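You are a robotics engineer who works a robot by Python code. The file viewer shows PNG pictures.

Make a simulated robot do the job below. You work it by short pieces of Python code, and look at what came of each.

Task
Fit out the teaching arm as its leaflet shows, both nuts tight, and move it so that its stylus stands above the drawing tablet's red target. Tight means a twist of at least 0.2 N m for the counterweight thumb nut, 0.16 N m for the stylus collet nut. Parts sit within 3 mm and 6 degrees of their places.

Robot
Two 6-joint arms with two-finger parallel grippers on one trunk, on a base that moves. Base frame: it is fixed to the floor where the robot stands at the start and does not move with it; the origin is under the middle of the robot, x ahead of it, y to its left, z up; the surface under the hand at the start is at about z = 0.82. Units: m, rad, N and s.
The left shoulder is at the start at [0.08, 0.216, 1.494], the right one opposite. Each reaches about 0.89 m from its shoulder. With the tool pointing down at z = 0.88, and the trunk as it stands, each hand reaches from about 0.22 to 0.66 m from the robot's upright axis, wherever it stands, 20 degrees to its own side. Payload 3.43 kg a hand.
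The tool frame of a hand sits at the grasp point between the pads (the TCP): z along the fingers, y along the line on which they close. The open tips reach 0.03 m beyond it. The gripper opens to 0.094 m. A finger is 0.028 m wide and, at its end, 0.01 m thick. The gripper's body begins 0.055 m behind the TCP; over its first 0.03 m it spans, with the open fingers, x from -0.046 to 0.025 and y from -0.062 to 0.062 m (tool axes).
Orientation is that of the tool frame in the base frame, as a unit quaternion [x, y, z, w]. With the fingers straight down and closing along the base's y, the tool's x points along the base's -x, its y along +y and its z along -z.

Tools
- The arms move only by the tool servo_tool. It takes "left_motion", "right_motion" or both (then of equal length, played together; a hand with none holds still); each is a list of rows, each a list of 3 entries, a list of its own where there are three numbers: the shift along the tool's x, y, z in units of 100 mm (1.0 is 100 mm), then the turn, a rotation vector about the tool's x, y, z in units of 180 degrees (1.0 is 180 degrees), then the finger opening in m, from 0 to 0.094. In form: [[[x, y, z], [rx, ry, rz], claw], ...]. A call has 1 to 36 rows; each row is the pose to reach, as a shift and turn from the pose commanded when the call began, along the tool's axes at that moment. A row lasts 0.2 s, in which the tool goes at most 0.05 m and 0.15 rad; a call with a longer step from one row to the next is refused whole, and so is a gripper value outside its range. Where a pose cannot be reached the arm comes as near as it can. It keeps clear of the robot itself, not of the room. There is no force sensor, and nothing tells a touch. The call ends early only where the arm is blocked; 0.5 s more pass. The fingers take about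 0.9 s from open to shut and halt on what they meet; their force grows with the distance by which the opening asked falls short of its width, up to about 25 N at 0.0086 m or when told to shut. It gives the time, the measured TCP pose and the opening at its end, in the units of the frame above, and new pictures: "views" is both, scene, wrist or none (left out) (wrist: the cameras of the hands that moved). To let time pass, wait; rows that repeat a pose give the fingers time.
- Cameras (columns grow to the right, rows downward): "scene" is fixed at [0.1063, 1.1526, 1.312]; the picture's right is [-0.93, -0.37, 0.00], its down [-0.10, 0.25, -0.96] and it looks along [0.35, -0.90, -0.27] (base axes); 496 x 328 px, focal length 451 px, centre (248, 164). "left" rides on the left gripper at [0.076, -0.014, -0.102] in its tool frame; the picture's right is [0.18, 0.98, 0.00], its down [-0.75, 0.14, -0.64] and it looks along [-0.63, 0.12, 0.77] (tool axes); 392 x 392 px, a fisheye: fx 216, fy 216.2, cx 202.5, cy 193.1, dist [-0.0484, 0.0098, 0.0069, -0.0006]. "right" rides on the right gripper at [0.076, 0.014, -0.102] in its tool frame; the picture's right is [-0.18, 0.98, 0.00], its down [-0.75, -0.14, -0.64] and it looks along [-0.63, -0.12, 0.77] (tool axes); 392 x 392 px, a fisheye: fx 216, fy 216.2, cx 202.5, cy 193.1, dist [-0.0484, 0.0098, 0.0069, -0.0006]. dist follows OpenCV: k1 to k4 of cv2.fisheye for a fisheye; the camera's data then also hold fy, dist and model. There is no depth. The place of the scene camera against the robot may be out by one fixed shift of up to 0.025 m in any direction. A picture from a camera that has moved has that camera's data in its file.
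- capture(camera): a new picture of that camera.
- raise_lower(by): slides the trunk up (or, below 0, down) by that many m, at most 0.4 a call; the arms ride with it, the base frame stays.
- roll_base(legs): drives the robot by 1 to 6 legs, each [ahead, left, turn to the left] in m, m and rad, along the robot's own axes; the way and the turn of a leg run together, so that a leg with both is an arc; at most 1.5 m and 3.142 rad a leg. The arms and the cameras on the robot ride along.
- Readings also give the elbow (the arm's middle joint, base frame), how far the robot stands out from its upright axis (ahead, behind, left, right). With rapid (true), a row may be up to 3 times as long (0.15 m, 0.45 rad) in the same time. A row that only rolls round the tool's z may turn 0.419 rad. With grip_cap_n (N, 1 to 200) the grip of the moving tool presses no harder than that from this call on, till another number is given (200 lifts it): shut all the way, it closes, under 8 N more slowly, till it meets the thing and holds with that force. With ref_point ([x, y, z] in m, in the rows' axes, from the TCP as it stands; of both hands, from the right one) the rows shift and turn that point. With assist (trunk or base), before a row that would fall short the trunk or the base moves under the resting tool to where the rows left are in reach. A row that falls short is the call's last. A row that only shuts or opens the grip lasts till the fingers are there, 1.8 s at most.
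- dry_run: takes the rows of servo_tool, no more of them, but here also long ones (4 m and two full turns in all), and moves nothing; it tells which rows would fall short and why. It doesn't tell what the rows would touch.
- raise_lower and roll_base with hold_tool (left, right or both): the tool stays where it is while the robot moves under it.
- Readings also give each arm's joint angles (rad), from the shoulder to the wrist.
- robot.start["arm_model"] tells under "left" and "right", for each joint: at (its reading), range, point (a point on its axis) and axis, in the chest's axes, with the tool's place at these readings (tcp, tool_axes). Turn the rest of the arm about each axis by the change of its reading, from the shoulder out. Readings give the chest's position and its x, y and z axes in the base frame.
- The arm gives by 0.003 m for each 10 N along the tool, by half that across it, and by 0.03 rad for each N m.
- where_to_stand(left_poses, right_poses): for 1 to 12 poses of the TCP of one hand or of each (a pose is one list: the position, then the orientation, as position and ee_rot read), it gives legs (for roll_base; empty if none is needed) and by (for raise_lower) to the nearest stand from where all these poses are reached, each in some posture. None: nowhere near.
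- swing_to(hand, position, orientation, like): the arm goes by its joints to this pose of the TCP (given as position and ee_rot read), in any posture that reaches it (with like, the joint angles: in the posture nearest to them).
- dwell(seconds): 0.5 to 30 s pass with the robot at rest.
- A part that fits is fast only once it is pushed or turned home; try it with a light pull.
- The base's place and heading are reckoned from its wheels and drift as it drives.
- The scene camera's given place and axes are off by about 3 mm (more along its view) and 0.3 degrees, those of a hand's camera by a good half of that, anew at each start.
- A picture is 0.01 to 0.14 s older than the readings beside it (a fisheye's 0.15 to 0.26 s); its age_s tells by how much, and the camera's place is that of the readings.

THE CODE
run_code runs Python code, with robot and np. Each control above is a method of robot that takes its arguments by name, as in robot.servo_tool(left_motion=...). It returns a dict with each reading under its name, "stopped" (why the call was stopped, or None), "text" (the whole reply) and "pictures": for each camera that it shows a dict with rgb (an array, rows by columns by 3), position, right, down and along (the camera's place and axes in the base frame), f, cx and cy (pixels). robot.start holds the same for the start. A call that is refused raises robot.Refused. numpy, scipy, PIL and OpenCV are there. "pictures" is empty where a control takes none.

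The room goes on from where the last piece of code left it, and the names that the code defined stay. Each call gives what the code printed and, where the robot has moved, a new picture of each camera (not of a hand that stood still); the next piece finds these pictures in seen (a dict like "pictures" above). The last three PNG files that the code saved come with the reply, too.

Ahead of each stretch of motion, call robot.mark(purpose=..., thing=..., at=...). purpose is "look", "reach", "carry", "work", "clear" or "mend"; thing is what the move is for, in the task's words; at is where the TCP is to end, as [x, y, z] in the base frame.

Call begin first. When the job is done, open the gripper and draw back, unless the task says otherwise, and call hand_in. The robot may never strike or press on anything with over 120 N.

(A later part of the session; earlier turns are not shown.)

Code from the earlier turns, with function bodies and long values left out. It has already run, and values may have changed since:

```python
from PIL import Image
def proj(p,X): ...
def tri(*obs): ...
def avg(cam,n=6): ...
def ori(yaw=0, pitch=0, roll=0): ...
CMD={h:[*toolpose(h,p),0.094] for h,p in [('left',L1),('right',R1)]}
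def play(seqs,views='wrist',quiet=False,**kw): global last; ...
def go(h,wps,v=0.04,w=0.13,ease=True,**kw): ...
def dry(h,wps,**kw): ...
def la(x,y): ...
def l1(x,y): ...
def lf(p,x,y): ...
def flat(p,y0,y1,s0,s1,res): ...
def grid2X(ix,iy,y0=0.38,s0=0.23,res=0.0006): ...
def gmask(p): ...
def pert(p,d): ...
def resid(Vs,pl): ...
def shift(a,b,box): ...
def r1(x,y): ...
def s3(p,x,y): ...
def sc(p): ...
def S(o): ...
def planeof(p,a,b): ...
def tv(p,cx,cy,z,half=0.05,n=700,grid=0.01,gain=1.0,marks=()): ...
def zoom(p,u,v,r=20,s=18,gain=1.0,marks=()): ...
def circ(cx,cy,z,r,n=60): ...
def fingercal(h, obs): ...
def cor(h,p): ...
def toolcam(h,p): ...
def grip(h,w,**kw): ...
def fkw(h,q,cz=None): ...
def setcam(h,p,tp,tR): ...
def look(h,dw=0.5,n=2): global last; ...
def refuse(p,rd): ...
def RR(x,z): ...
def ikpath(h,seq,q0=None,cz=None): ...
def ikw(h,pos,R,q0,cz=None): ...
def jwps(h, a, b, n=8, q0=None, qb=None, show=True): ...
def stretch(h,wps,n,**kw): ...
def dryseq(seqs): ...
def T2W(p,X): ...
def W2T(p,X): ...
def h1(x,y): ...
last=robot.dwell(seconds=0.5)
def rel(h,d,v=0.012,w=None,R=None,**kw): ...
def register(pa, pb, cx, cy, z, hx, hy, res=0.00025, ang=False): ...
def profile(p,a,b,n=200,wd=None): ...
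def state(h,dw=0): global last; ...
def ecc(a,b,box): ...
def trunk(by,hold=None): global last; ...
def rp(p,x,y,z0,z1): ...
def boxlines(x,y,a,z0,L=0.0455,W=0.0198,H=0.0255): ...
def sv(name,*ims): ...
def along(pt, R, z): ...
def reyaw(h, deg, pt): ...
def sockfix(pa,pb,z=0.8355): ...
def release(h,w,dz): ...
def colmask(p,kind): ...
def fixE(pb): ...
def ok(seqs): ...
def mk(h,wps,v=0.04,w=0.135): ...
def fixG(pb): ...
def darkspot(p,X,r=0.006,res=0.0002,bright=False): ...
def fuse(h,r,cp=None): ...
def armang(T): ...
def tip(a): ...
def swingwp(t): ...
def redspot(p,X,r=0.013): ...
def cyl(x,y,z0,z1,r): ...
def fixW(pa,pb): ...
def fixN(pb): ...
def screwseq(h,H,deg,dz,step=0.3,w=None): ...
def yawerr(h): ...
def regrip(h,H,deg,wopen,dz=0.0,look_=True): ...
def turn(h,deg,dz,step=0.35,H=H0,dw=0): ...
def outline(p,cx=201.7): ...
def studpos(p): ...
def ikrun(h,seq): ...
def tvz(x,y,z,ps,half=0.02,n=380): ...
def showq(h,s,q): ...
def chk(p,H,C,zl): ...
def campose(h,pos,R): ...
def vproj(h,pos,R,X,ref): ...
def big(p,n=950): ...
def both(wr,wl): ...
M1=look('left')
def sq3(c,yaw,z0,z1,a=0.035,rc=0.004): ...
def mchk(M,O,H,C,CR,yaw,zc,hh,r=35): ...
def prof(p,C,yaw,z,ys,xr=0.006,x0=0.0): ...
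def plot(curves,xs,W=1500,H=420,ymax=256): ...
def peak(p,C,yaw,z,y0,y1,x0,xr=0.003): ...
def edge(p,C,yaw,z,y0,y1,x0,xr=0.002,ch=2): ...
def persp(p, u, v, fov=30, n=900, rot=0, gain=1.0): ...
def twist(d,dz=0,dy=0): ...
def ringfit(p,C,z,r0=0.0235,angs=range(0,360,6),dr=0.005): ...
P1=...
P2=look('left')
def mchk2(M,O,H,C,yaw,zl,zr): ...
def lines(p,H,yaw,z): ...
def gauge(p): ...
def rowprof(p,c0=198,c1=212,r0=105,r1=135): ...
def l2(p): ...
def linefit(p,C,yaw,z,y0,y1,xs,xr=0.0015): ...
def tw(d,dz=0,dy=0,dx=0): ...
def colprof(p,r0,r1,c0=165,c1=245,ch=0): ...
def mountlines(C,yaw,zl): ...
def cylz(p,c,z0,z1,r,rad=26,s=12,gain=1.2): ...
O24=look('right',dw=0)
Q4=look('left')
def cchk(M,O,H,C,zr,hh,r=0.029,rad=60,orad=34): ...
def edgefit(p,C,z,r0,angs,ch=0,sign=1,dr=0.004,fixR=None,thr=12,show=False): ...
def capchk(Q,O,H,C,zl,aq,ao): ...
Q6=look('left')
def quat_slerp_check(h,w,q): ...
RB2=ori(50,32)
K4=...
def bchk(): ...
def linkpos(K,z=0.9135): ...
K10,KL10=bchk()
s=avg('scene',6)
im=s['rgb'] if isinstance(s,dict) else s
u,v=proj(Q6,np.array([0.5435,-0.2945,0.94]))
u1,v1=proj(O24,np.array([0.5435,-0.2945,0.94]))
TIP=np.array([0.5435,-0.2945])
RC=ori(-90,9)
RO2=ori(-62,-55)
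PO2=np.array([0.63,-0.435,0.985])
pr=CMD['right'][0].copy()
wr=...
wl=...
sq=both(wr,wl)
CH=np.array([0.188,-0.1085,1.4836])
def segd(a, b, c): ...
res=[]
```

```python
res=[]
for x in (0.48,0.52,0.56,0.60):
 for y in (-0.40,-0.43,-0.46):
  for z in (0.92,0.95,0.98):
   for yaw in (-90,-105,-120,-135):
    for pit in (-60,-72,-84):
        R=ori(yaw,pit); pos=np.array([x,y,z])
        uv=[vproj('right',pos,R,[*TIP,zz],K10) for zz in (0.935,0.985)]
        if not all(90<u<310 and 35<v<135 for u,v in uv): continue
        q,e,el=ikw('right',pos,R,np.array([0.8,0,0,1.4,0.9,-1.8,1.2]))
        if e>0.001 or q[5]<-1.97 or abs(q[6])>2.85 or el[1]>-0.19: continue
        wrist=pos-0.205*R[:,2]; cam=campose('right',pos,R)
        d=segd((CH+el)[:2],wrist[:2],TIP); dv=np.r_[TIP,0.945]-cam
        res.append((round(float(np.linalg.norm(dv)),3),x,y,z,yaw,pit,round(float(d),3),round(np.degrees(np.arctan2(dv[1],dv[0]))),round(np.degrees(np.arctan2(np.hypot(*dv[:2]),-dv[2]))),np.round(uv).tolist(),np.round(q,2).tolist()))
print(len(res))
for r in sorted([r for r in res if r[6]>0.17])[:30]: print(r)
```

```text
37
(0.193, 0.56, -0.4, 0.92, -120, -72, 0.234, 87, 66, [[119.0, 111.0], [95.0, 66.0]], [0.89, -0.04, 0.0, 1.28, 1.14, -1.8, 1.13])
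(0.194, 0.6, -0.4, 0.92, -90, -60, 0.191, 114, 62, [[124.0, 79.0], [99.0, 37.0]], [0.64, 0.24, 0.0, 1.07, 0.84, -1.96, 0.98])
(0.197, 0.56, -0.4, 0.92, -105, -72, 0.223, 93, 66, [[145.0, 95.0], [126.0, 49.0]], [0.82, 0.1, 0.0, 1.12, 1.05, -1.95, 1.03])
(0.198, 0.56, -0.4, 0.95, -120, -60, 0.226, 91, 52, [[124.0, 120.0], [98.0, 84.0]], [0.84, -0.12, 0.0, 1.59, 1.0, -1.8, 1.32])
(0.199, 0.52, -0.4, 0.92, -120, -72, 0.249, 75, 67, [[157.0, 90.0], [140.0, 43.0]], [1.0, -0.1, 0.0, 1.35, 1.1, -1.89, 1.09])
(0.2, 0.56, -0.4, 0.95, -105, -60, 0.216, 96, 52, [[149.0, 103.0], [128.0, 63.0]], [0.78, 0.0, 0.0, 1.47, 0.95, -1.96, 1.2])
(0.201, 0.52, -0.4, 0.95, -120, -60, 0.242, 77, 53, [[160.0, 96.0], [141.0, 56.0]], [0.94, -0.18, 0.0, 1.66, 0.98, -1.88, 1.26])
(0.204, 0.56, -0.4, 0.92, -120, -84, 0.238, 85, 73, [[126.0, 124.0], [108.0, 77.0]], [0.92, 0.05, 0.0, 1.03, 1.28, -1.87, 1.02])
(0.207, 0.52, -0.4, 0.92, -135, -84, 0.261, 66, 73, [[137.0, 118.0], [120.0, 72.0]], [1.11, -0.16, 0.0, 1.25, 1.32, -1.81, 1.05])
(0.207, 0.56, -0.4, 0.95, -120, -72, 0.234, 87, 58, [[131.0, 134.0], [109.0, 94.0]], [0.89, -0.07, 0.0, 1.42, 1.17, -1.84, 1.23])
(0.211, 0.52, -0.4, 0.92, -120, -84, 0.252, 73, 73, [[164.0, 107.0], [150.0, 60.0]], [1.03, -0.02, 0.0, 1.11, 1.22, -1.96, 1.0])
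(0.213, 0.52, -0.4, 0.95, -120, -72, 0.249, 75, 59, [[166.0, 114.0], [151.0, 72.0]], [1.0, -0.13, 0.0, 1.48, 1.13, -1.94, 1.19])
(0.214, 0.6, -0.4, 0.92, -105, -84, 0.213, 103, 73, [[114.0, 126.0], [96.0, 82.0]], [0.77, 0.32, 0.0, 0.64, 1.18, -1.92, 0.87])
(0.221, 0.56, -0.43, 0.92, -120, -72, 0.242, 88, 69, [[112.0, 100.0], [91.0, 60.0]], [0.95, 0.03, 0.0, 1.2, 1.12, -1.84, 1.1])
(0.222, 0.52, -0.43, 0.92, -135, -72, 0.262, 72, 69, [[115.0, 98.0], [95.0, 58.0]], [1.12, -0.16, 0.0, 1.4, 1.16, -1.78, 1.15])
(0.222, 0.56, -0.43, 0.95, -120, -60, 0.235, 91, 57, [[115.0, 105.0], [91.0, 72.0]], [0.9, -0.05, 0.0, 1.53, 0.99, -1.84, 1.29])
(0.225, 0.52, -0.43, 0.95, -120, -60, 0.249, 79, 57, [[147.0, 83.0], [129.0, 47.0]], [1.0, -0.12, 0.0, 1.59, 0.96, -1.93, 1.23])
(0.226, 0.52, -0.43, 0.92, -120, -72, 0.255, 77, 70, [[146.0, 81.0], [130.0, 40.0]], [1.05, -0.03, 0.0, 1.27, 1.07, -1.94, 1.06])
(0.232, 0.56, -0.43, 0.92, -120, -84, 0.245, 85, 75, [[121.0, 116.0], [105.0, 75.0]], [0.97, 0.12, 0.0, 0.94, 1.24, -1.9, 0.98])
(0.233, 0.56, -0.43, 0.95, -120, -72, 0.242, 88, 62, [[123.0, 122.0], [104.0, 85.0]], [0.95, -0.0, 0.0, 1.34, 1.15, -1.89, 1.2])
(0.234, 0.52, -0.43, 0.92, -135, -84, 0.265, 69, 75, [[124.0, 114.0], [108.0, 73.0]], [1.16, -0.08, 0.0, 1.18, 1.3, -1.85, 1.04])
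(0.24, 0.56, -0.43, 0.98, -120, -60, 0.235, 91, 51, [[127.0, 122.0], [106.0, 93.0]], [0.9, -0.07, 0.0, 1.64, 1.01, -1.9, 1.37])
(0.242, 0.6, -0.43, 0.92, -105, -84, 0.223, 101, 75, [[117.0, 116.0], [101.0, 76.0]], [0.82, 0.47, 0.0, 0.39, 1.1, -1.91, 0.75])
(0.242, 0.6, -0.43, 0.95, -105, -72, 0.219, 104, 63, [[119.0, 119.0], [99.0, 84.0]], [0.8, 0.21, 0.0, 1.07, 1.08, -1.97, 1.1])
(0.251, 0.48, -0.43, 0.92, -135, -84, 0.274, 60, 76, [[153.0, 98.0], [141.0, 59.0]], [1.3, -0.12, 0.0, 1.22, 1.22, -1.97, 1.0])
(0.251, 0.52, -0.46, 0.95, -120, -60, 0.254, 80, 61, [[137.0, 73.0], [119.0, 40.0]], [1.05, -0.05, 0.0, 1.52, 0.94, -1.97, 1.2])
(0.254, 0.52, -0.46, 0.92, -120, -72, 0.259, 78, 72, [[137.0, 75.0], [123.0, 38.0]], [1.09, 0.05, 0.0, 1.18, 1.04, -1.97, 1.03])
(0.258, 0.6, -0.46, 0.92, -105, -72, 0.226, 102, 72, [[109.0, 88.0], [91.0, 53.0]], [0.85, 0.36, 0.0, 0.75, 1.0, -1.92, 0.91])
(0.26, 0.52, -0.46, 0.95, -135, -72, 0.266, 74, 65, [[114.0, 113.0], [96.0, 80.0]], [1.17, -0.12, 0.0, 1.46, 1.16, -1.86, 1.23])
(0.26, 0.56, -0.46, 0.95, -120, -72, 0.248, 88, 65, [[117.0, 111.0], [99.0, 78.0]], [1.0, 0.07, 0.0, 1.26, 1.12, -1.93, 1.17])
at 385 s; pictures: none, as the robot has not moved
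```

```python
RO2=ori(-118,-68); PO2=np.array([0.55,-0.435,0.955])
wr=[(pr+[-0.002,-0.003,0.045],RB2,0.08,0.02),(np.array([0.665,-0.33,1.0]),ori(-100,-50),0.07),(PO2,RO2,0.07)]
sq=both(wr,wl); q=np.array([-0.386,0.079,0,1.691,0.271,-1.278,-0.506])
for a in sq['right']:
    q,e,el=ikw('right',a[0],a[1],q); print(np.round(a[0],3),np.round(q,2),round(e,3),np.round(el[:2],2),'cam',np.round(campose('right',a[0],a[1]),3),'tips',np.round([(a[0]+a[1]@[0,s*0.045,0.03])[2] for s in (1,-1)],3))
print(ok(sq))
```

```text
[ 0.69  -0.097  0.985] [-0.39  0.07  0.    1.72  0.26 -1.3  -0.49] 0.0 [ 0.14 -0.19] cam [ 0.603 -0.179  1.032] tips [0.96 0.96]
[ 0.689 -0.099  1.003] [-0.39  0.08  0.    1.77  0.26 -1.35 -0.48] 0.0 [ 0.14 -0.19] cam [ 0.602 -0.18   1.049] tips [0.978 0.978]
[ 0.688 -0.102  1.019] [-0.38  0.08  0.    1.82  0.26 -1.41 -0.45] 0.0 [ 0.14 -0.19] cam [ 0.601 -0.182  1.066] tips [0.994 0.993]
[ 0.687 -0.111  1.022] [-0.36  0.09  0.    1.83  0.28 -1.45 -0.37] 0.0 [ 0.14 -0.19] cam [ 0.597 -0.186  1.073] tips [1.    0.993]
[ 0.686 -0.122  1.021] [-0.32  0.09  0.    1.83  0.3  -1.49 -0.27] 0.0 [ 0.14 -0.19] cam [ 0.593 -0.19   1.076] tips [1.002 0.988]
[ 0.685 -0.132  1.02 ] [-0.29  0.09  0.    1.82  0.33 -1.53 -0.18] 0.0 [ 0.15 -0.2 ] cam [ 0.59  -0.194  1.08 ] tips [1.004 0.983]
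[ 0.684 -0.143  1.019] [-0.25  0.1   0.    1.82  0.36 -1.56 -0.08] 0.0 [ 0.15 -0.2 ] cam [ 0.588 -0.197  1.084] tips [1.006 0.979]
[ 0.683 -0.154  1.018] [-0.22  0.1   0.    1.81  0.39 -1.59  0.01] 0.0 [ 0.15 -0.2 ] cam [ 0.588 -0.202  1.089] tips [1.008 0.975]
[ 0.682 -0.165  1.017] [-0.18  0.1   0.    1.8   0.43 -1.62  0.1 ] 0.0 [ 0.15 -0.2 ] cam [ 0.588 -0.206  1.094] tips [1.009 0.972]
[ 0.681 -0.176  1.016] [-0.14  0.1   0.    1.79  0.46 -1.65  0.19] 0.0 [ 0.15 -0.2 ] cam [ 0.59  -0.211  1.098] tips [1.01  0.969]
[ 0.68  -0.187  1.015] [-0.1   0.11  0.    1.78  0.49 -1.68  0.28] 0.0 [ 0.16 -0.21] cam [ 0.592 -0.216  1.103] tips [1.011 0.966]
[ 0.678 -0.198  1.013] [-0.06  0.11  0.    1.77  0.53 -1.7   0.38] 0.0 [ 0.16 -0.21] cam [ 0.596 -0.222  1.108] tips [1.011 0.965]
[ 0.677 -0.208  1.012] [-0.02  0.11  0.    1.75  0.56 -1.72  0.47] 0.0 [ 0.16 -0.21] cam [ 0.6   -0.229  1.112] tips [1.011 0.963]
[ 0.676 -0.219  1.011] [ 0.02  0.12  0.    1.74  0.59 -1.74  0.56] 0.0 [ 0.16 -0.22] cam [ 0.605 -0.236  1.116] tips [1.01  0.962]
[ 0.675 -0.23   1.01 ] [ 0.06  0.12  0.    1.72  0.63 -1.76  0.65] 0.0 [ 0.16 -0.22] cam [ 0.611 -0.245  1.12 ] tips [1.009 0.962]
[ 0.674 -0.241  1.009] [ 0.09  0.12  0.    1.7   0.66 -1.78  0.74] 0.0 [ 0.16 -0.22] cam [ 0.617 -0.254  1.123] tips [1.007 0.963]
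[ 0.673 -0.252  1.008] [ 0.13  0.12  0.    1.68  0.69 -1.79  0.84] 0.0 [ 0.16 -0.23] cam [ 0.624 -0.264  1.126] tips [1.006 0.963]
[ 0.672 -0.263  1.007] [ 0.17  0.13  0.    1.67  0.72 -1.8   0.93] 0.0 [ 0.16 -0.23] cam [ 0.631 -0.275  1.128] tips [1.003 0.965]
[ 0.671 -0.274  1.006] [ 0.21  0.13  0.    1.65  0.75 -1.81  1.02] 0.0 [ 0.16 -0.23] cam [ 0.639 -0.287  1.129] tips [1.    0.967]
[ 0.67  -0.284  1.005] [ 0.25  0.13  0.    1.63  0.78 -1.82  1.11] 0.0 [ 0.16 -0.24] cam [ 0.646 -0.299  1.129] tips [0.997 0.969]
[ 0.669 -0.295  1.004] [ 0.29  0.13  0.    1.61  0.81 -1.82  1.21] 0.0 [ 0.16 -0.24] cam [ 0.653 -0.313  1.129] tips [0.994 0.971]
[ 0.667 -0.306  1.002] [ 0.32  0.13  0.    1.6   0.83 -1.83  1.3 ] 0.0 [ 0.16 -0.24] cam [ 0.66  -0.327  1.128] tips [0.99  0.974]
[ 0.666 -0.317  1.001] [ 0.36  0.13  0.    1.58  0.86 -1.83  1.4 ] 0.0 [ 0.16 -0.24] cam [ 0.667 -0.342  1.127] tips [0.986 0.977]
[ 0.662 -0.33   0.999] [ 0.41  0.12  0.    1.57  0.88 -1.83  1.48] 0.0 [ 0.15 -0.25] cam [ 0.668 -0.361  1.123] tips [0.981 0.978]
[ 0.642 -0.351  0.991] [ 0.5   0.08  0.    1.57  0.93 -1.83  1.46] 0.0 [ 0.14 -0.25] cam [ 0.646 -0.39   1.113] tips [0.974 0.973]
[ 0.614 -0.377  0.98 ] [ 0.64  0.02  0.    1.56  0.99 -1.84  1.39] 0.0 [ 0.12 -0.24] cam [ 0.611 -0.425  1.099] tips [0.965 0.963]
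[ 0.585 -0.403  0.969] [ 0.78 -0.01  0.    1.51  1.04 -1.88  1.32] 0.0 [ 0.1  -0.24] cam [ 0.576 -0.459  1.084] tips [0.955 0.955]
[ 0.56  -0.426  0.959] [ 0.91 -0.02  0.    1.45  1.07 -1.92  1.25] 0.0 [ 0.1  -0.24] cam [ 0.544 -0.488  1.069] tips [0.947 0.947]
[ 0.55  -0.435  0.955] [ 0.96 -0.01  0.    1.42  1.08 -1.93  1.22] 0.0 [ 0.1  -0.24] cam [ 0.531 -0.5    1.064] tips [0.944 0.944]
True
at 385 s; pictures: scene
```

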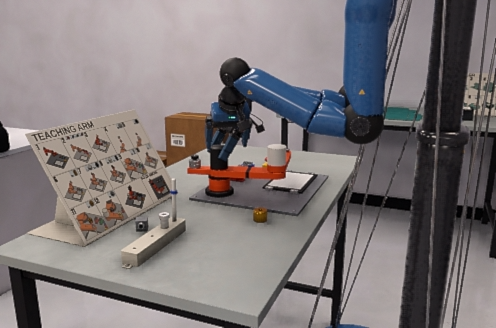

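```python
pr=CMD['right'][0].copy()
wr=[(pr+[-0.002,-0.003,0.055],RB2,0.08,0.025),((0.678,-0.19,1.045),ori(5,12),0.078),((0.655,-0.34,1.01),ori(-100,-50),0.07),(PO2,RO2,0.07)]
wl=[((0.625,0.17,1.015),ori(-75,20),0.06),((0.66,0.255,0.975),ori(-88,11),0.05),((0.6862,0.258,0.945),RC,0.046,0.025)]
sq=both(wr,wl)
print(len(sq['right']),ok(sq))
for i,(p,R,w) in enumerate(sq['right']):
    tips=[p+R@np.array([0,s*(w/2+0.01),0.03]) for s in (1,-1)]
    print(i,p.round(3),[t.round(3).tolist() for t in tips],round(w,3))
for i,(p,R,w) in enumerate(sq['left']):
    tips=[p+R@np.array([0,s*(w/2+0.01),0.03]) for s in (1,-1)]
    print(i,p.round(3),[t.round(3).tolist() for t in tips],round(w,3))
```

```text
30 True
0 [ 0.69  -0.097  0.987] [[0.663, -0.054, 0.962], [0.737, -0.116, 0.962]] 0.077
1 [ 0.689 -0.099  1.009] [[0.662, -0.055, 0.984], [0.737, -0.118, 0.984]] 0.078
2 [ 0.688 -0.103  1.029] [[0.661, -0.058, 1.003], [0.736, -0.124, 1.003]] 0.08
3 [ 0.687 -0.114  1.035] [[0.663, -0.067, 1.01], [0.731, -0.14, 1.008]] 0.08
4 [ 0.685 -0.128  1.037] [[0.666, -0.079, 1.011], [0.725, -0.159, 1.009]] 0.079
5 [ 0.684 -0.141  1.039] [[0.669, -0.091, 1.013], [0.718, -0.178, 1.009]] 0.079
6 [ 0.682 -0.155  1.04 ] [[0.672, -0.104, 1.014], [0.71, -0.195, 1.011]] 0.079
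7 [ 0.681 -0.168  1.042] [[0.675, -0.118, 1.015], [0.702, -0.213, 1.012]] 0.078
8 [ 0.679 -0.182  1.044] [[0.678, -0.132, 1.015], [0.694, -0.229, 1.014]] 0.078
9 [ 0.677 -0.194  1.044] [[0.681, -0.144, 1.016], [0.685, -0.241, 1.013]] 0.078
10 [ 0.676 -0.203  1.042] [[0.683, -0.153, 1.016], [0.677, -0.25, 1.008]] 0.077
11 [ 0.675 -0.213  1.04 ] [[0.686, -0.162, 1.016], [0.669, -0.257, 1.004]] 0.077
12 [ 0.673 -0.222  1.037] [[0.688, -0.172, 1.016], [0.662, -0.263, 0.999]] 0.076
13 [ 0.672 -0.232  1.035] [[0.691, -0.182, 1.016], [0.654, -0.268, 0.996]] 0.076
14 [ 0.67  -0.241  1.033] [[0.693, -0.193, 1.016], [0.647, -0.273, 0.993]] 0.075
15 [ 0.669 -0.251  1.031] [[0.696, -0.204, 1.015], [0.641, -0.278, 0.99]] 0.075
16 [ 0.667 -0.26   1.029] [[0.698, -0.216, 1.014], [0.635, -0.281, 0.988]] 0.074
17 [ 0.666 -0.27   1.026] [[0.7, -0.228, 1.012], [0.63, -0.285, 0.987]] 0.074
18 [ 0.664 -0.279  1.024] [[0.702, -0.241, 1.01], [0.625, -0.288, 0.986]] 0.073
19 [ 0.663 -0.289  1.022] [[0.703, -0.253, 1.008], [0.621, -0.291, 0.986]] 0.073
20 [ 0.661 -0.298  1.02 ] [[0.704, -0.266, 1.005], [0.618, -0.294, 0.986]] 0.072
21 [ 0.66  -0.308  1.018] [[0.705, -0.28, 1.003], [0.616, -0.297, 0.986]] 0.072
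22 [ 0.659 -0.317  1.015] [[0.705, -0.293, 0.999], [0.615, -0.3, 0.987]] 0.071
23 [ 0.657 -0.327  1.013] [[0.705, -0.306, 0.996], [0.614, -0.304, 0.989]] 0.071
24 [ 0.654 -0.337  1.01 ] [[0.702, -0.32, 0.992], [0.613, -0.309, 0.989]] 0.07
25 [ 0.639 -0.355  1.001] [[0.688, -0.341, 0.984], [0.6, -0.322, 0.983]] 0.07
26 [ 0.612 -0.379  0.987] [[0.662, -0.369, 0.972], [0.576, -0.342, 0.971]] 0.07
27 [ 0.584 -0.404  0.973] [[0.636, -0.397, 0.959], [0.553, -0.363, 0.958]] 0.07
28 [ 0.56  -0.426  0.96 ] [[0.612, -0.422, 0.948], [0.532, -0.382, 0.948]] 0.07
29 [ 0.55  -0.435  0.955] [[0.603, -0.432, 0.944], [0.523, -0.389, 0.944]] 0.07
0 [0.61  0.043 1.044] [[0.664, 0.062, 1.018], [0.574, -0.0, 1.018]] 0.089
1 [0.611 0.051 1.042] [[0.664, 0.068, 1.016], [0.574, 0.009, 1.016]] 0.087
2 [0.612 0.06  1.04 ] [[0.665, 0.076, 1.014], [0.575, 0.02, 1.014]] 0.085
3 [0.613 0.069 1.038] [[0.665, 0.083, 1.012], [0.576, 0.03, 1.012]] 0.083
4 [0.614 0.077 1.036] [[0.665, 0.09, 1.01], [0.577, 0.041, 1.009]] 0.081
5 [0.615 0.086 1.034] [[0.666, 0.098, 1.008], [0.578, 0.051, 1.007]] 0.079
6 [0.616 0.095 1.032] [[0.666, 0.105, 1.006], [0.579, 0.062, 1.005]] 0.077
7 [0.617 0.104 1.03 ] [[0.666, 0.113, 1.003], [0.58, 0.072, 1.003]] 0.075
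8 [0.618 0.113 1.028] [[0.666, 0.12, 1.001], [0.581, 0.082, 1.001]] 0.073
9 [0.619 0.121 1.026] [[0.666, 0.128, 0.999], [0.582, 0.093, 0.998]] 0.071
10 [0.62  0.13  1.024] [[0.666, 0.135, 0.997], [0.583, 0.103, 0.996]] 0.069
11 [0.621 0.139 1.022] [[0.666, 0.143, 0.995], [0.584, 0.113, 0.994]] 0.067
12 [0.622 0.148 1.02 ] [[0.666, 0.151, 0.992], [0.586, 0.124, 0.992]] 0.065
13 [0.623 0.156 1.018] [[0.666, 0.158, 0.99], [0.587, 0.134, 0.99]] 0.063
14 [0.625 0.165 1.016] [[0.666, 0.166, 0.988], [0.588, 0.144, 0.988]] 0.061
15 [0.627 0.174 1.013] [[0.668, 0.174, 0.985], [0.591, 0.154, 0.985]] 0.06
16 [0.63  0.181 1.01 ] [[0.67, 0.181, 0.981], [0.594, 0.163, 0.981]] 0.059
17 [0.633 0.189 1.006] [[0.673, 0.188, 0.978], [0.597, 0.172, 0.977]] 0.058
18 [0.636 0.197 1.002] [[0.676, 0.195, 0.974], [0.6, 0.181, 0.974]] 0.057
19 [0.639 0.204 0.999] [[0.678, 0.203, 0.97], [0.603, 0.19, 0.97]] 0.056
20 [0.642 0.212 0.995] [[0.681, 0.21, 0.966], [0.607, 0.199, 0.966]] 0.055
21 [0.646 0.22  0.992] [[0.683, 0.217, 0.963], [0.61, 0.207, 0.962]] 0.054
22 [0.649 0.228 0.988] [[0.686, 0.224, 0.959], [0.613, 0.216, 0.959]] 0.053
23 [0.652 0.235 0.984] [[0.689, 0.232, 0.955], [0.617, 0.225, 0.955]] 0.052
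24 [0.655 0.243 0.981] [[0.691, 0.239, 0.951], [0.62, 0.234, 0.951]] 0.051
25 [0.658 0.25  0.977] [[0.694, 0.246, 0.947], [0.624, 0.243, 0.947]] 0.05
26 [0.667 0.255 0.967] [[0.702, 0.251, 0.937], [0.633, 0.249, 0.937]] 0.049
27 [0.681 0.257 0.951] [[0.714, 0.253, 0.922], [0.647, 0.252, 0.922]] 0.047
28 [0.686 0.258 0.945] [[0.719, 0.253, 0.915], [0.653, 0.253, 0.915]] 0.046
at 385 s; pictures: scene
```

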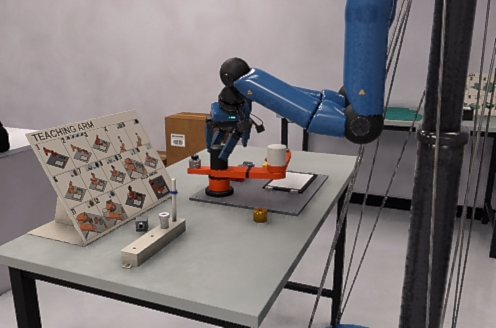

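```python
wl=[((0.625,0.17,1.035),ori(-75,20),0.06),((0.668,0.256,1.008),ori(-88,11),0.05),((0.6862,0.258,0.945),RC,0.046,0.025)]
sq=both(wr,wl)
ST=np.array([0.6853,0.205,0.962])
def clear_fingers(seq,P,w0=None):
    out=[]
    for (p,R,w) in seq:
        l=R.T@(np.array(P)-p)
        def dbox(lo,hi): return np.linalg.norm(np.maximum(np.maximum(np.array(lo)-l,l-np.array(hi)),0))
        d=min(dbox([-0.014,w/2,-0.055],[0.014,w/2+0.014,0.03]),dbox([-0.014,-w/2-0.014,-0.055],[0.014,-w/2,0.03]),dbox([-0.046,-0.062,-0.085],[0.025,0.062,-0.055]))
        out.append(d)
    return np.array(out)
print(clear_fingers(sq['left'],ST).round(3))
if ok(sq) and clear_fingers(sq['left'],ST).min()>0.02:
    robot.mark(purpose='reach',thing='silver collet',at=[0.6862,0.258,0.945])
    play(sq,views=None)
    A1=look('left'); B1=look('right',0)
    sv('a.png',tv(A1,0.6862,0.2525,0.887,0.03,700,0.01,1.2,[(0.6862,0.2525,0.01235)]),tv(B1,0.5435,-0.2945,0.943,0.04,700,0.01,1.2,[(0.5435,-0.2945,0.01525),(0.5435,-0.2945,0.01025)]))
```

```text
[0.142 0.135 0.128 0.121 0.113 0.106 0.099 0.091 0.084 0.077 0.071 0.064
 0.058 0.053 0.048 0.042 0.037 0.033 0.032 0.031 0.031 0.03  0.029 0.031
 0.035 0.035 0.039 0.045 0.047]
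30 left hand would fall short: row 15, 16, 17, 18, 19 (row 15: joint 5 at its end (1 is at the shoulder); short by 0.007 m and 0.017 rad; another posture of the arm reaches the last pose; with assist the robot looks for a place from which the rows are in reach)
at 385 s; pictures: scene
```

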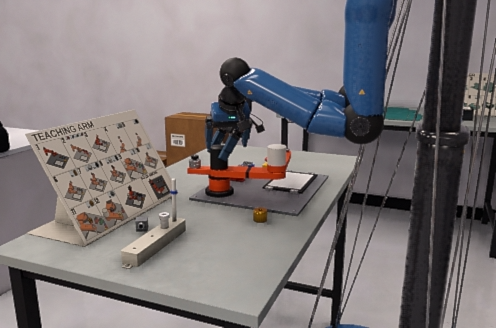

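```python
for p1,p2 in ((26,16),(30,20),(34,24)):
    wl=[((0.63,0.16,1.03),ori(-72,p1),0.06),((0.672,0.254,1.005),ori(-86,p2),0.05),((0.6862,0.258,0.945),RC,0.046,0.025)]
    sq=both(wr,wl); print(p1,p2,len(sq['left']),ok(sq),clear_fingers(sq['left'],ST).min().round(3))
print(last['left_joint angles'],last['chest position'],last['trunk travel left (down, up)'])
```

```text
26 16 29 True 0.025
30 20 29 True 0.024
34 24 29 True 0.024
[0.075, -0.164, 0.0, 2.178, 0.449, -1.703, -0.89] [0.1873, -0.1076, 1.484] [-0.815, 0.025]
at 385 s; pictures: scene
```

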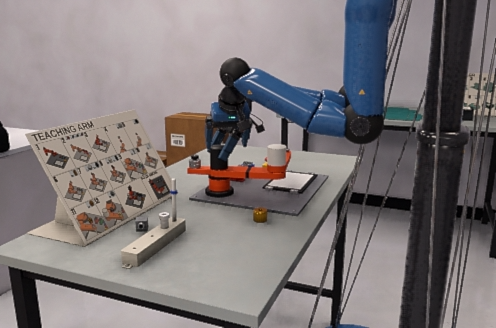

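```python
wl=[((0.63,0.16,1.03),ori(-72,27),0.06),((0.672,0.254,1.005),ori(-86,17),0.05),((0.6862,0.258,0.945),RC,0.046,0.025)]
sq=both(wr,wl)
if ok(sq):
    robot.mark(purpose='reach',thing='silver collet',at=[0.6862,0.258,0.945])
    play(sq,views=None)
    A1=look('left'); B1=look('right',0)
    sv('a.png',tv(A1,0.6862,0.2525,0.887,0.03,700,0.01,1.2,[(0.6862,0.2525,0.01235)]),tv(B1,0.5435,-0.2945,0.943,0.04,700,0.01,1.2,[(0.5435,-0.2945,0.01525),(0.5435,-0.2945,0.01025)]))
    sv('b.png',big(A1),big(B1))
```

```text
right t 391.4 cmd [ 0.55  -0.435  0.955] err cam mm [ 2.2 -1.8 -2.1] err read [ 2.2 -1.8 -2.1] rot deg [-0.02 -0.21  0.22] w 0.0702 q [0.955, -0.002, 0.0, 1.403, 1.08, -1.932, 1.213] chest z 1.4841
left t 391.4 cmd [0.6862 0.258  0.945 ] err cam mm [-3.5  3.4 -0.5] err read [-3.5  3.4 -0.5] rot deg [-0.41 -0.16  0.09] w 0.0461 q [0.428, 0.278, 0.0, 1.421, 0.152, -1.761, -1.97] chest z 1.4841
left look tcp [0.6827 0.2616 0.9457] err [-3.5  3.6  0.7] spread [[-0.1, -0.2, -1.0], [-0.4, -1.2, 0.2], [0.5, 1.5, 0.8]] rot [-0.29 -0.14  0.04] w 0.0461 t 391.9
right look tcp [ 0.5519 -0.4373  0.9538] err [ 1.9 -2.3 -1.2] spread [[0.3, 0.4, -0.9], [-1.2, -0.4, 0.8], [0.9, -0.0, 0.2]] rot [-0.15 -0.19  0.24] w 0.0702 t 391.9
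at 392 s; pictures: scene, right, left, a.png, b.png
```

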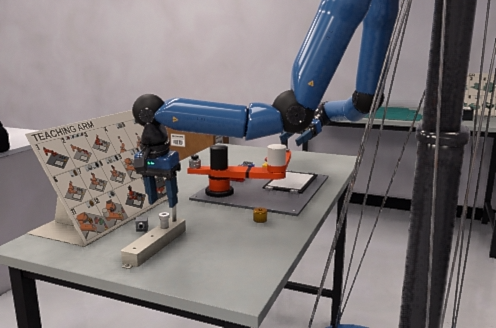

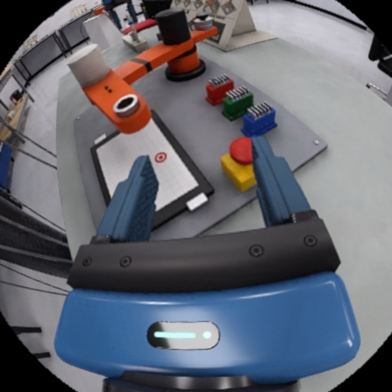

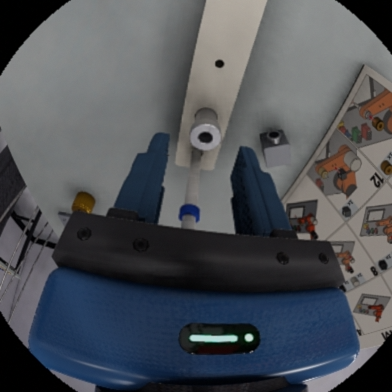

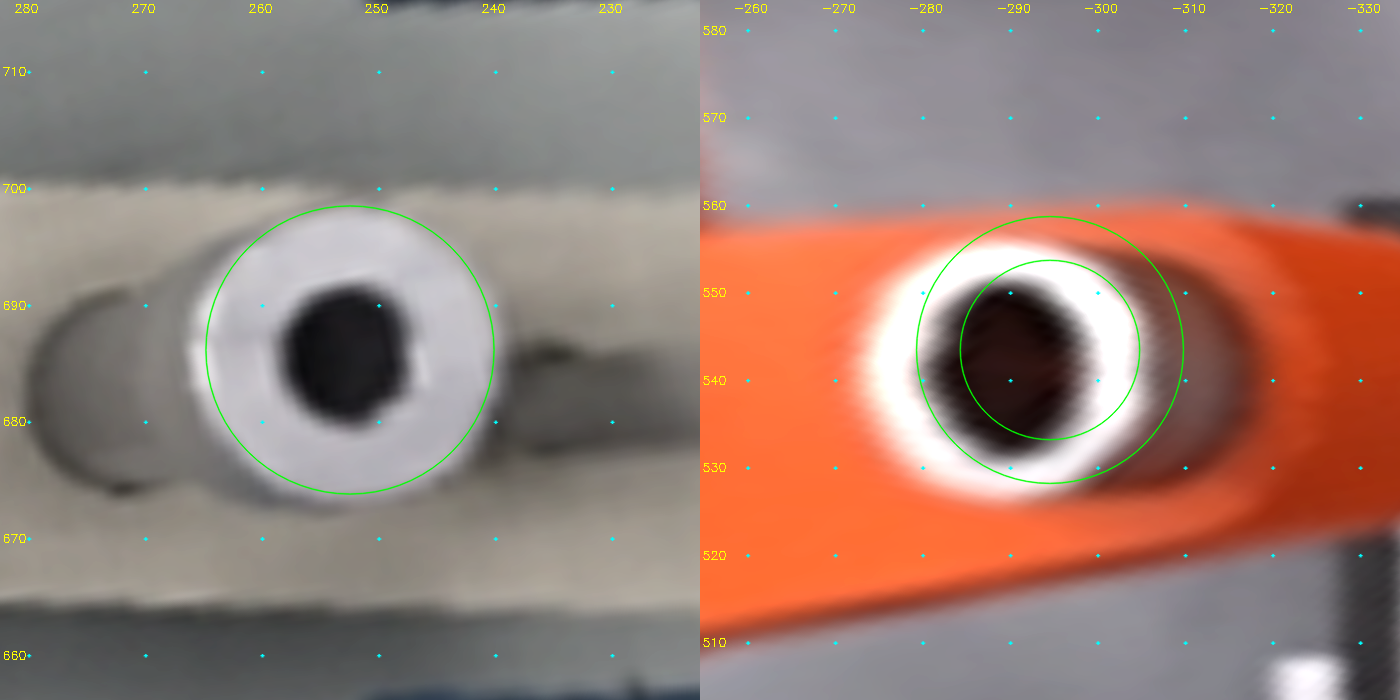

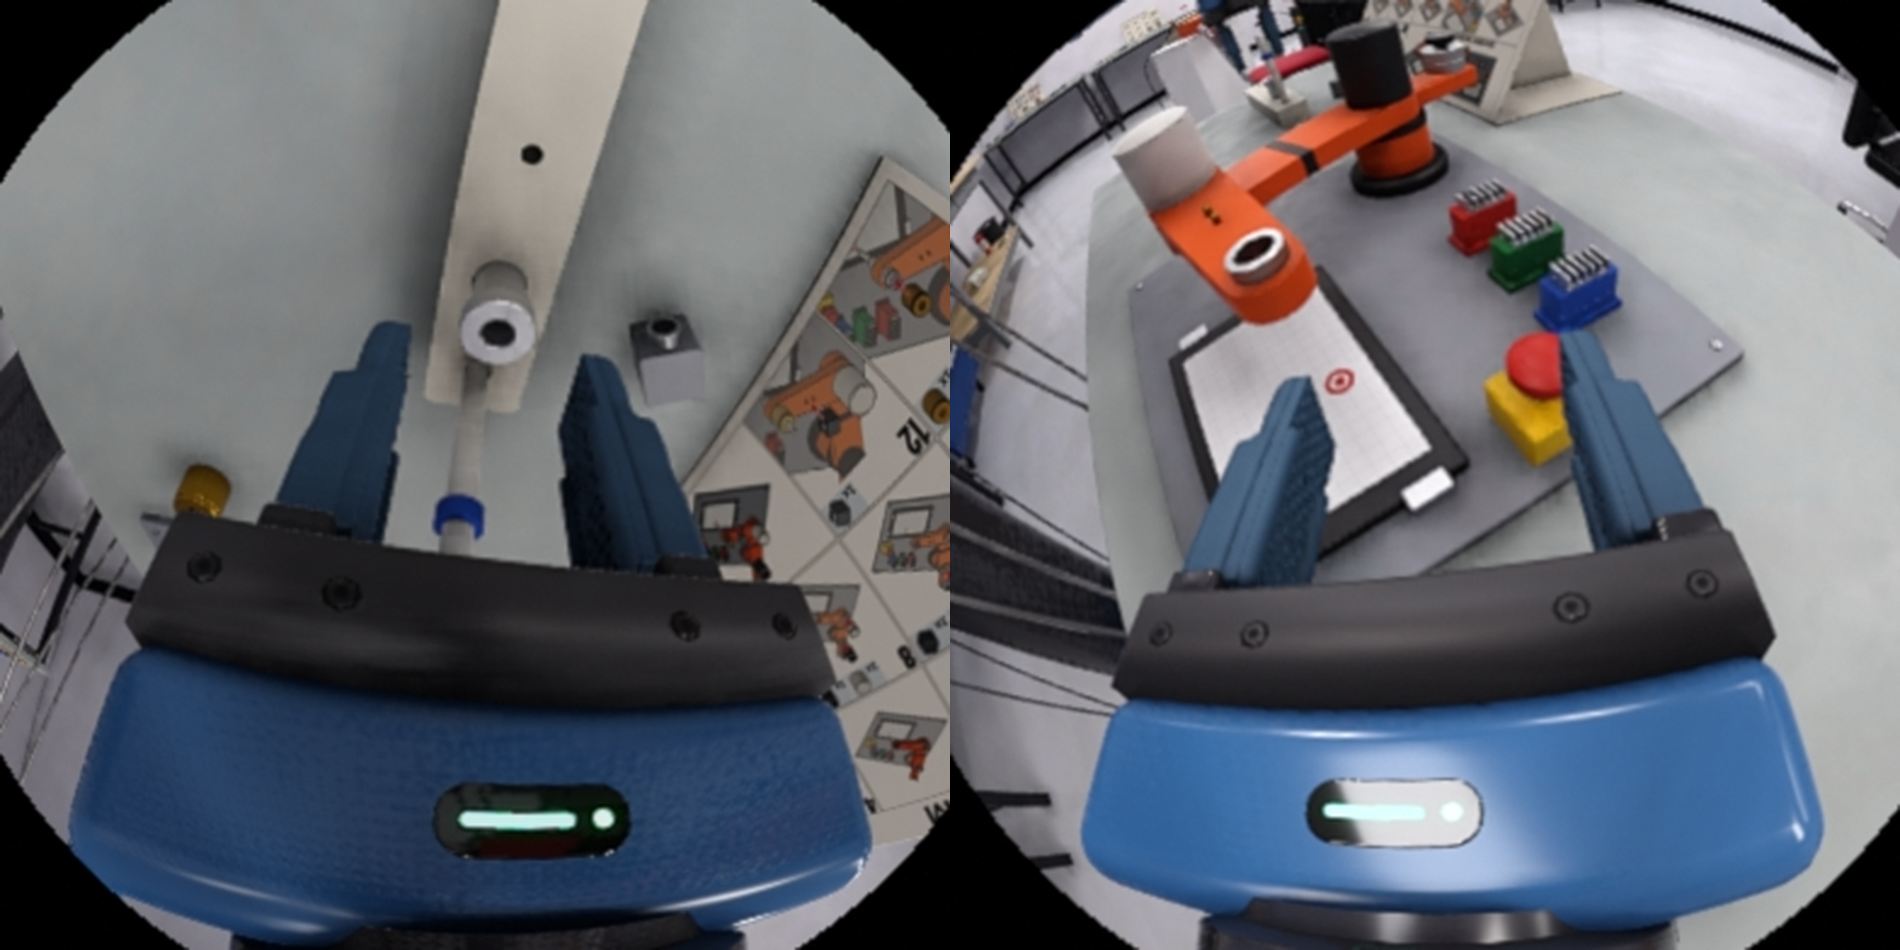

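```python
print(A1['position'],B1['position'])
print('hole',edgefit(A1,(0.6857,0.2528),0.887,0.0058,range(0,360,10),1,1,0.002))
print('rim',edgefit(A1,(0.6857,0.2528),0.887,0.0126,list(range(-170,-100,6))+list(range(-80,40,6)),2,-1,0.002,thr=6))
print('ring in',edgefit(B1,(0.541,-0.2893),0.943,0.0098,range(0,360,10),2,1,0.003))
print('ring out',edgefit(B1,(0.541,-0.2893),0.943,0.0155,range(0,360,10),2,-1,0.003))
u,v=proj(A1,np.array([0.6857,0.2528,0.88])); u2,v2=proj(B1,np.array([0.541,-0.2893,0.94]))
S=avg('scene',6); u3,v3=proj(S,np.array([0.6857,0.2528,0.88]))
sv('a.png',zoom(A1,u,v,30,11,1.3),zoom(B1,u2,v2,30,11),zoom(S,u3,v3-10,30,11,1.1))
u,v=proj(A1,np.array([0.766,0.222,0.84]))
sv('b.png',zoom(A1,u,v,30,11,1.4),tv(A1,0.766,0.222,0.849,0.03,660,0.01,1.4))
```

```text
[0.669376   0.35124903 1.03334532] [ 0.53523925 -0.50154961  1.06474286]
hole (array([0.6858, 0.2528]), np.float64(0.0057), 36, 0.15)
rim (array([0.6858, 0.2522]), np.float64(0.0125), 32, 0.16)
ring in (array([ 0.5415, -0.2897]), np.float64(0.0097), 36, 0.31)
ring out (array([ 0.5413, -0.2893]), np.float64(0.0153), 36, 0.42)
at 392 s; pictures: a.png, b.png
```

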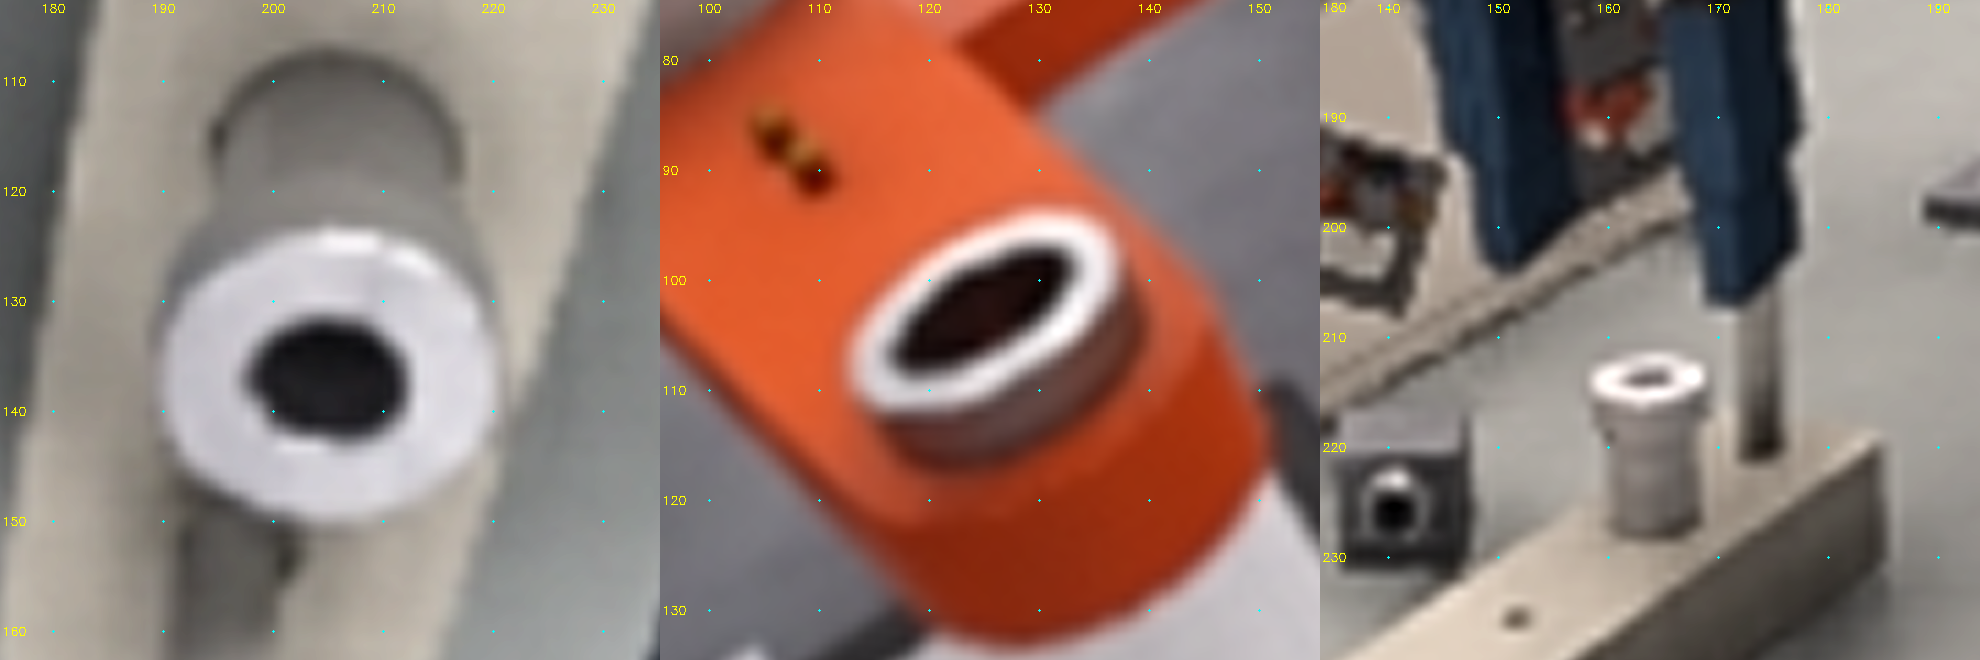

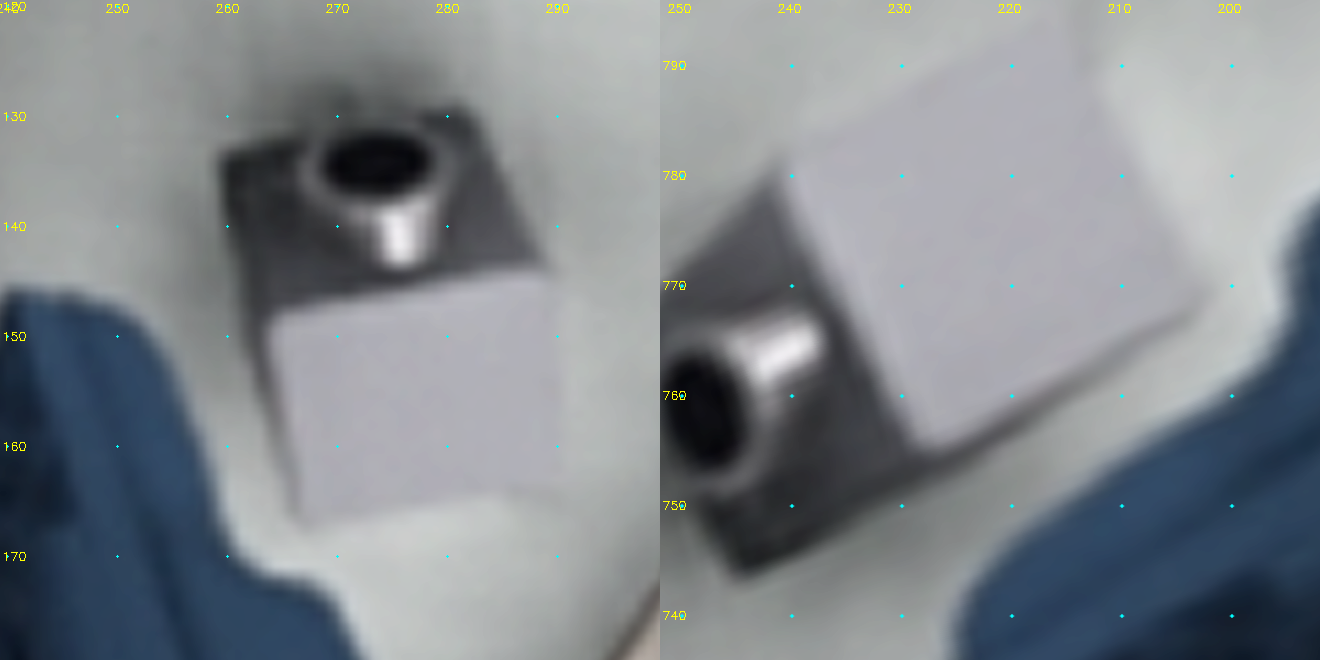

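```python
CO=np.array([0.6858,0.2526,0.887])
tgt=CO+[0,0,-0.006]-RC@np.array([0,0,0.03])
print(tgt, clear_fingers([(tgt,RC,0.044)],ST))
err=np.array([-0.0032,0.0034,0.0007])
robot.mark(purpose='reach',thing='silver collet',at=tgt.round(4).tolist())
go('left',[(tgt-err+[0,0,0.012],RC,0.042,0.018),(tgt-err,RC,0.040,0.008)],views=None,quiet=True)
A2=look('left')
print('hole',edgefit(A2,CO,0.887,0.0058,range(0,360,10),1,1,0.002))
print('rim',edgefit(A2,CO,0.887,0.0126,list(range(-170,-100,6))+list(range(-80,40,6)),2,-1,0.002,thr=6))
print('collet in tool',W2T(A2,CO))
S=avg('scene',6)
u,v=proj(A2,CO)
sv('a.png',zoom(A2,u,v,60,7,1.3,[circ(CO,0.0125)] if False else []),zoom(S,u3,v3-10,30,14,1.1))
```

```text
[0.6858     0.25729303 0.91063065] [0.01849662]
left look tcp [0.6872 0.2579 0.9111] err [-1.8  4.   1.2] spread [[0.0, 0.4, -0.9], [-0.6, -1.0, 0.0], [0.6, 0.6, 0.9]] rot [-0.28 -0.11  0.04] w 0.0413 t 393.7
hole (array([0.6861, 0.252 ]), np.float64(0.0058), 36, 0.24)
rim (array([0.6858, 0.2515]), np.float64(0.0125), 31, 0.16)
collet in tool [-0.00133992 -0.00144096  0.02463699]
at 394 s; pictures: scene, left, a.png
```

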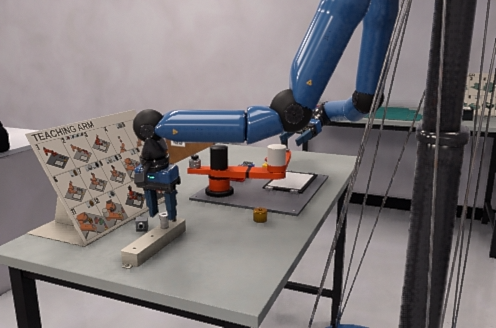

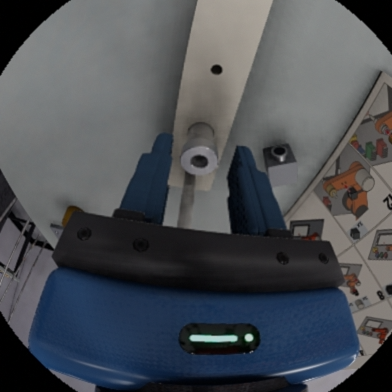

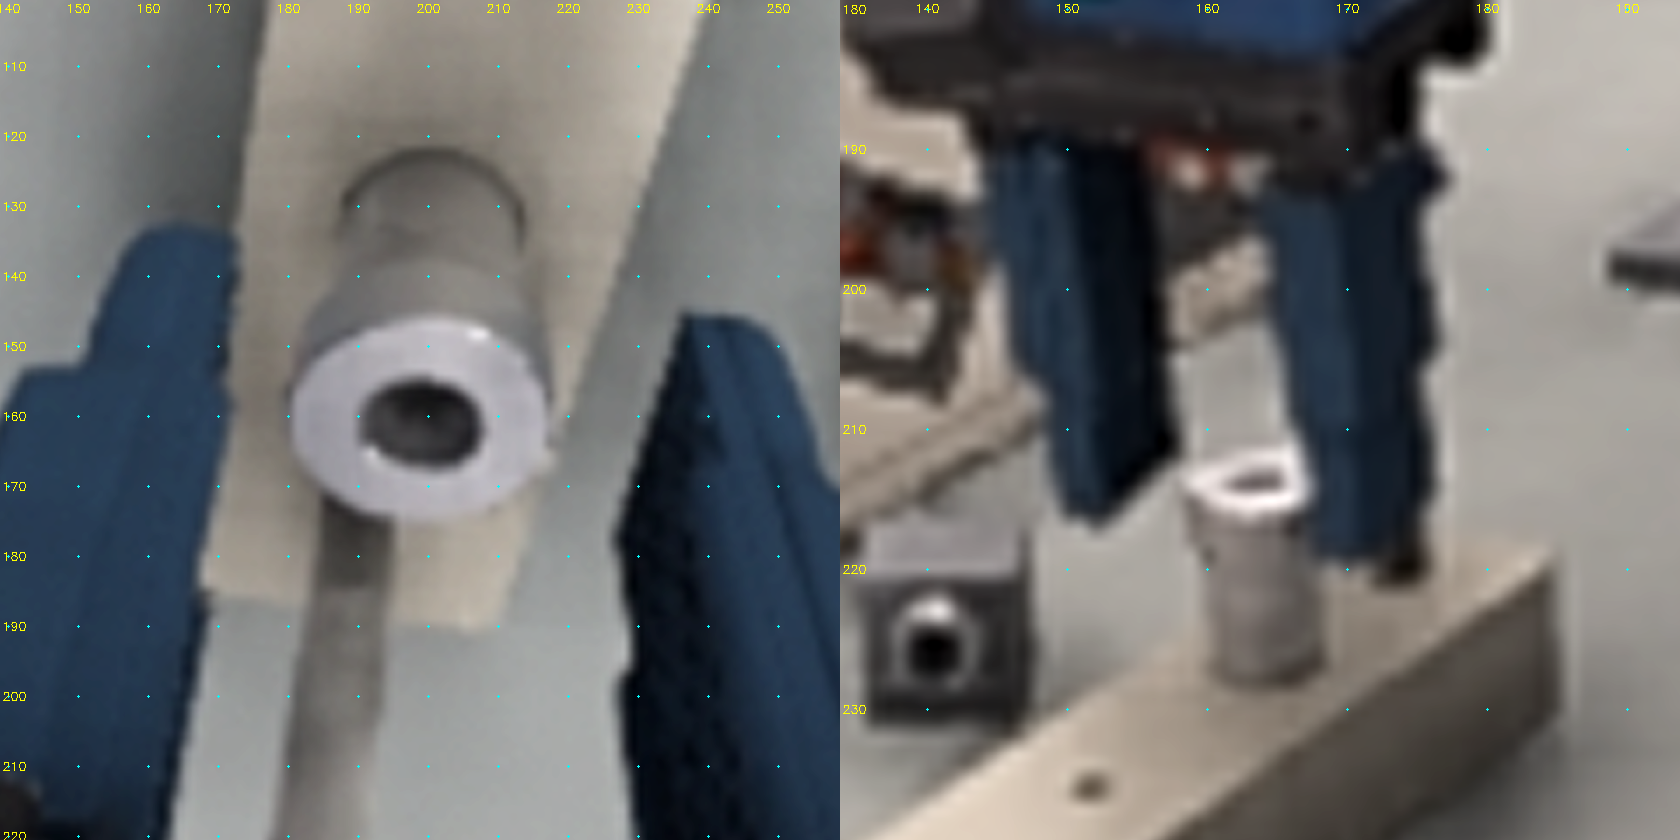

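```python
def fingers(p,w=None,z0=0.0):
    w=p['w'] if w is None else w; out=[]
    for s in (1,-1):
        out.append(np.array([T2W(p,np.array(x)) for x in [(-0.014,s*w/2,z0),(-0.014,s*w/2,0.03),(0.014,s*w/2,0.03),(0.014,s*w/2,z0)]]))
    return out
def C3(c,z,r,n=48):
    a=np.linspace(0,2*np.pi,n+1); return np.c_[c[0]+r*np.cos(a),c[1]+r*np.sin(a),np.full(n+1,z)]
mk_=fingers(A2)+[C3(CO,0.887,0.0125),C3(CO,0.852,0.01)]
sv('a.png',zoom(A2,u,v,60,7,1.3,mk_+[C3(CO,0.879,0.0125)]),zoom(S,u3,v3-2,20,21,1.1,mk_))
```

```text
at 394 s; pictures: a.png
```

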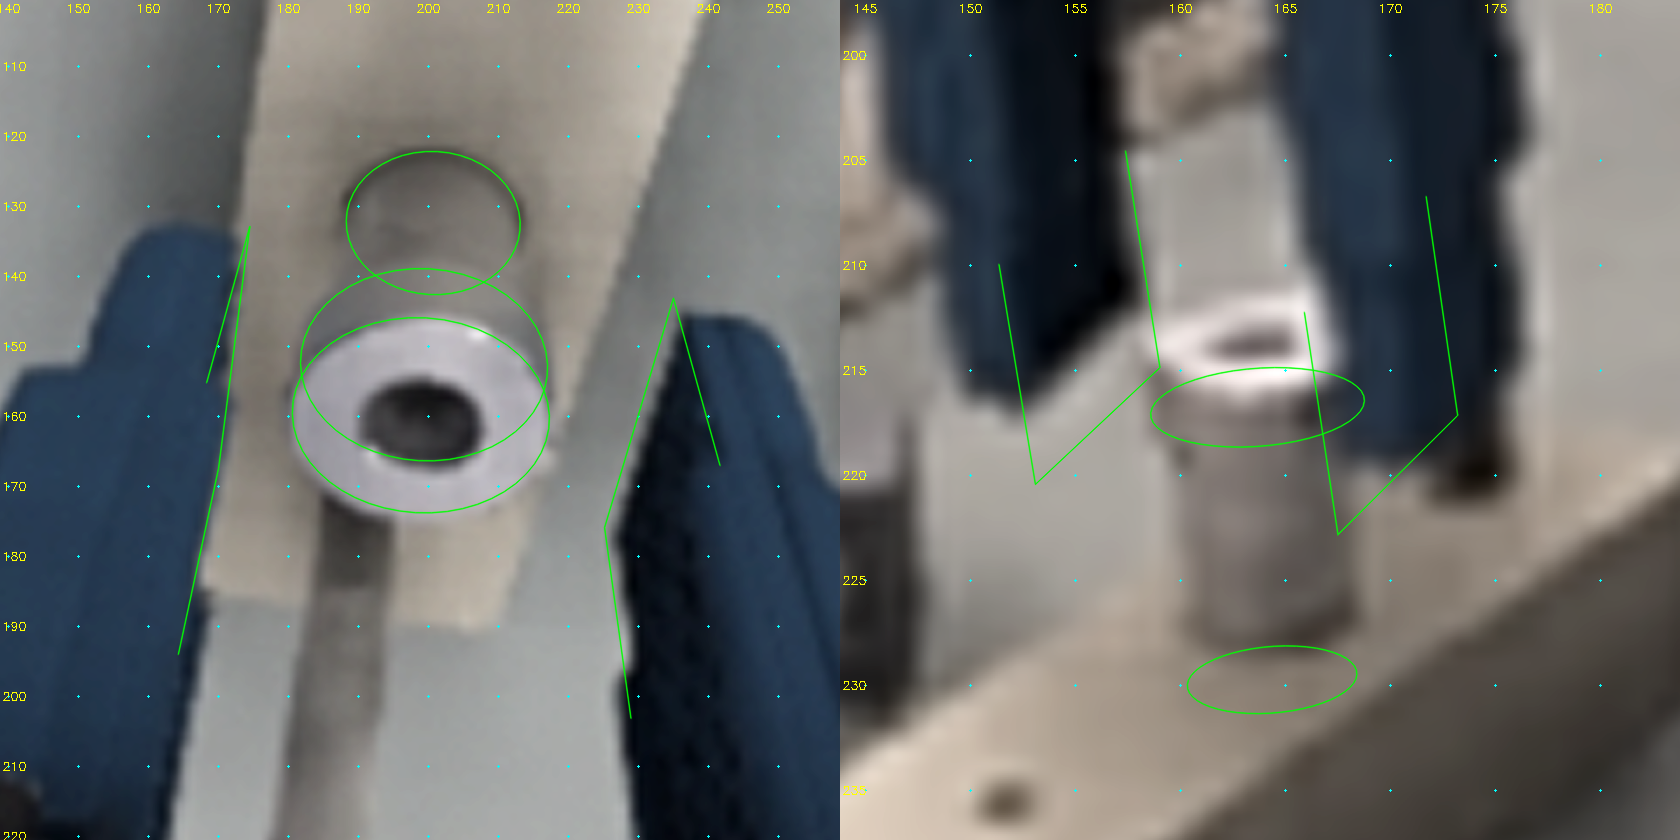

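```python
p=CMD['left'][0]+[-0.0013,-0.0012,-0.001]
play({'left':[(p,RC,0.033),(p,RC,0.028)]},views=None,quiet=True)
grip('left',0.0)
A3=look('left')
print('hole',edgefit(A3,CO,0.887,0.0058,range(0,360,10),1,1,0.002))
print('collet in tool',W2T(A3,CO))
u,v=proj(A3,CO)
sv('a.png',zoom(A3,u,v,50,8,1.3,fingers(A3)+[C3(CO,0.887,0.0125),C3(CO,0.852,0.01)]))
```

```text
left width 0.0248 t 395.0
left look tcp [0.6853 0.2562 0.9099] err [-2.4  3.5  1. ] spread [[-0.1, 0.1, 0.1], [-0.4, -1.0, -0.2], [0.5, 1.0, 0.1]] rot [-0.31 -0.11  0.07] w 0.0248 t 395.5
hole (array([0.6856, 0.252 ]), np.float64(0.0057), 36, 0.15)
collet in tool [0.00012094 0.00042696 0.02317653]
at 396 s; pictures: scene, left, a.png
```

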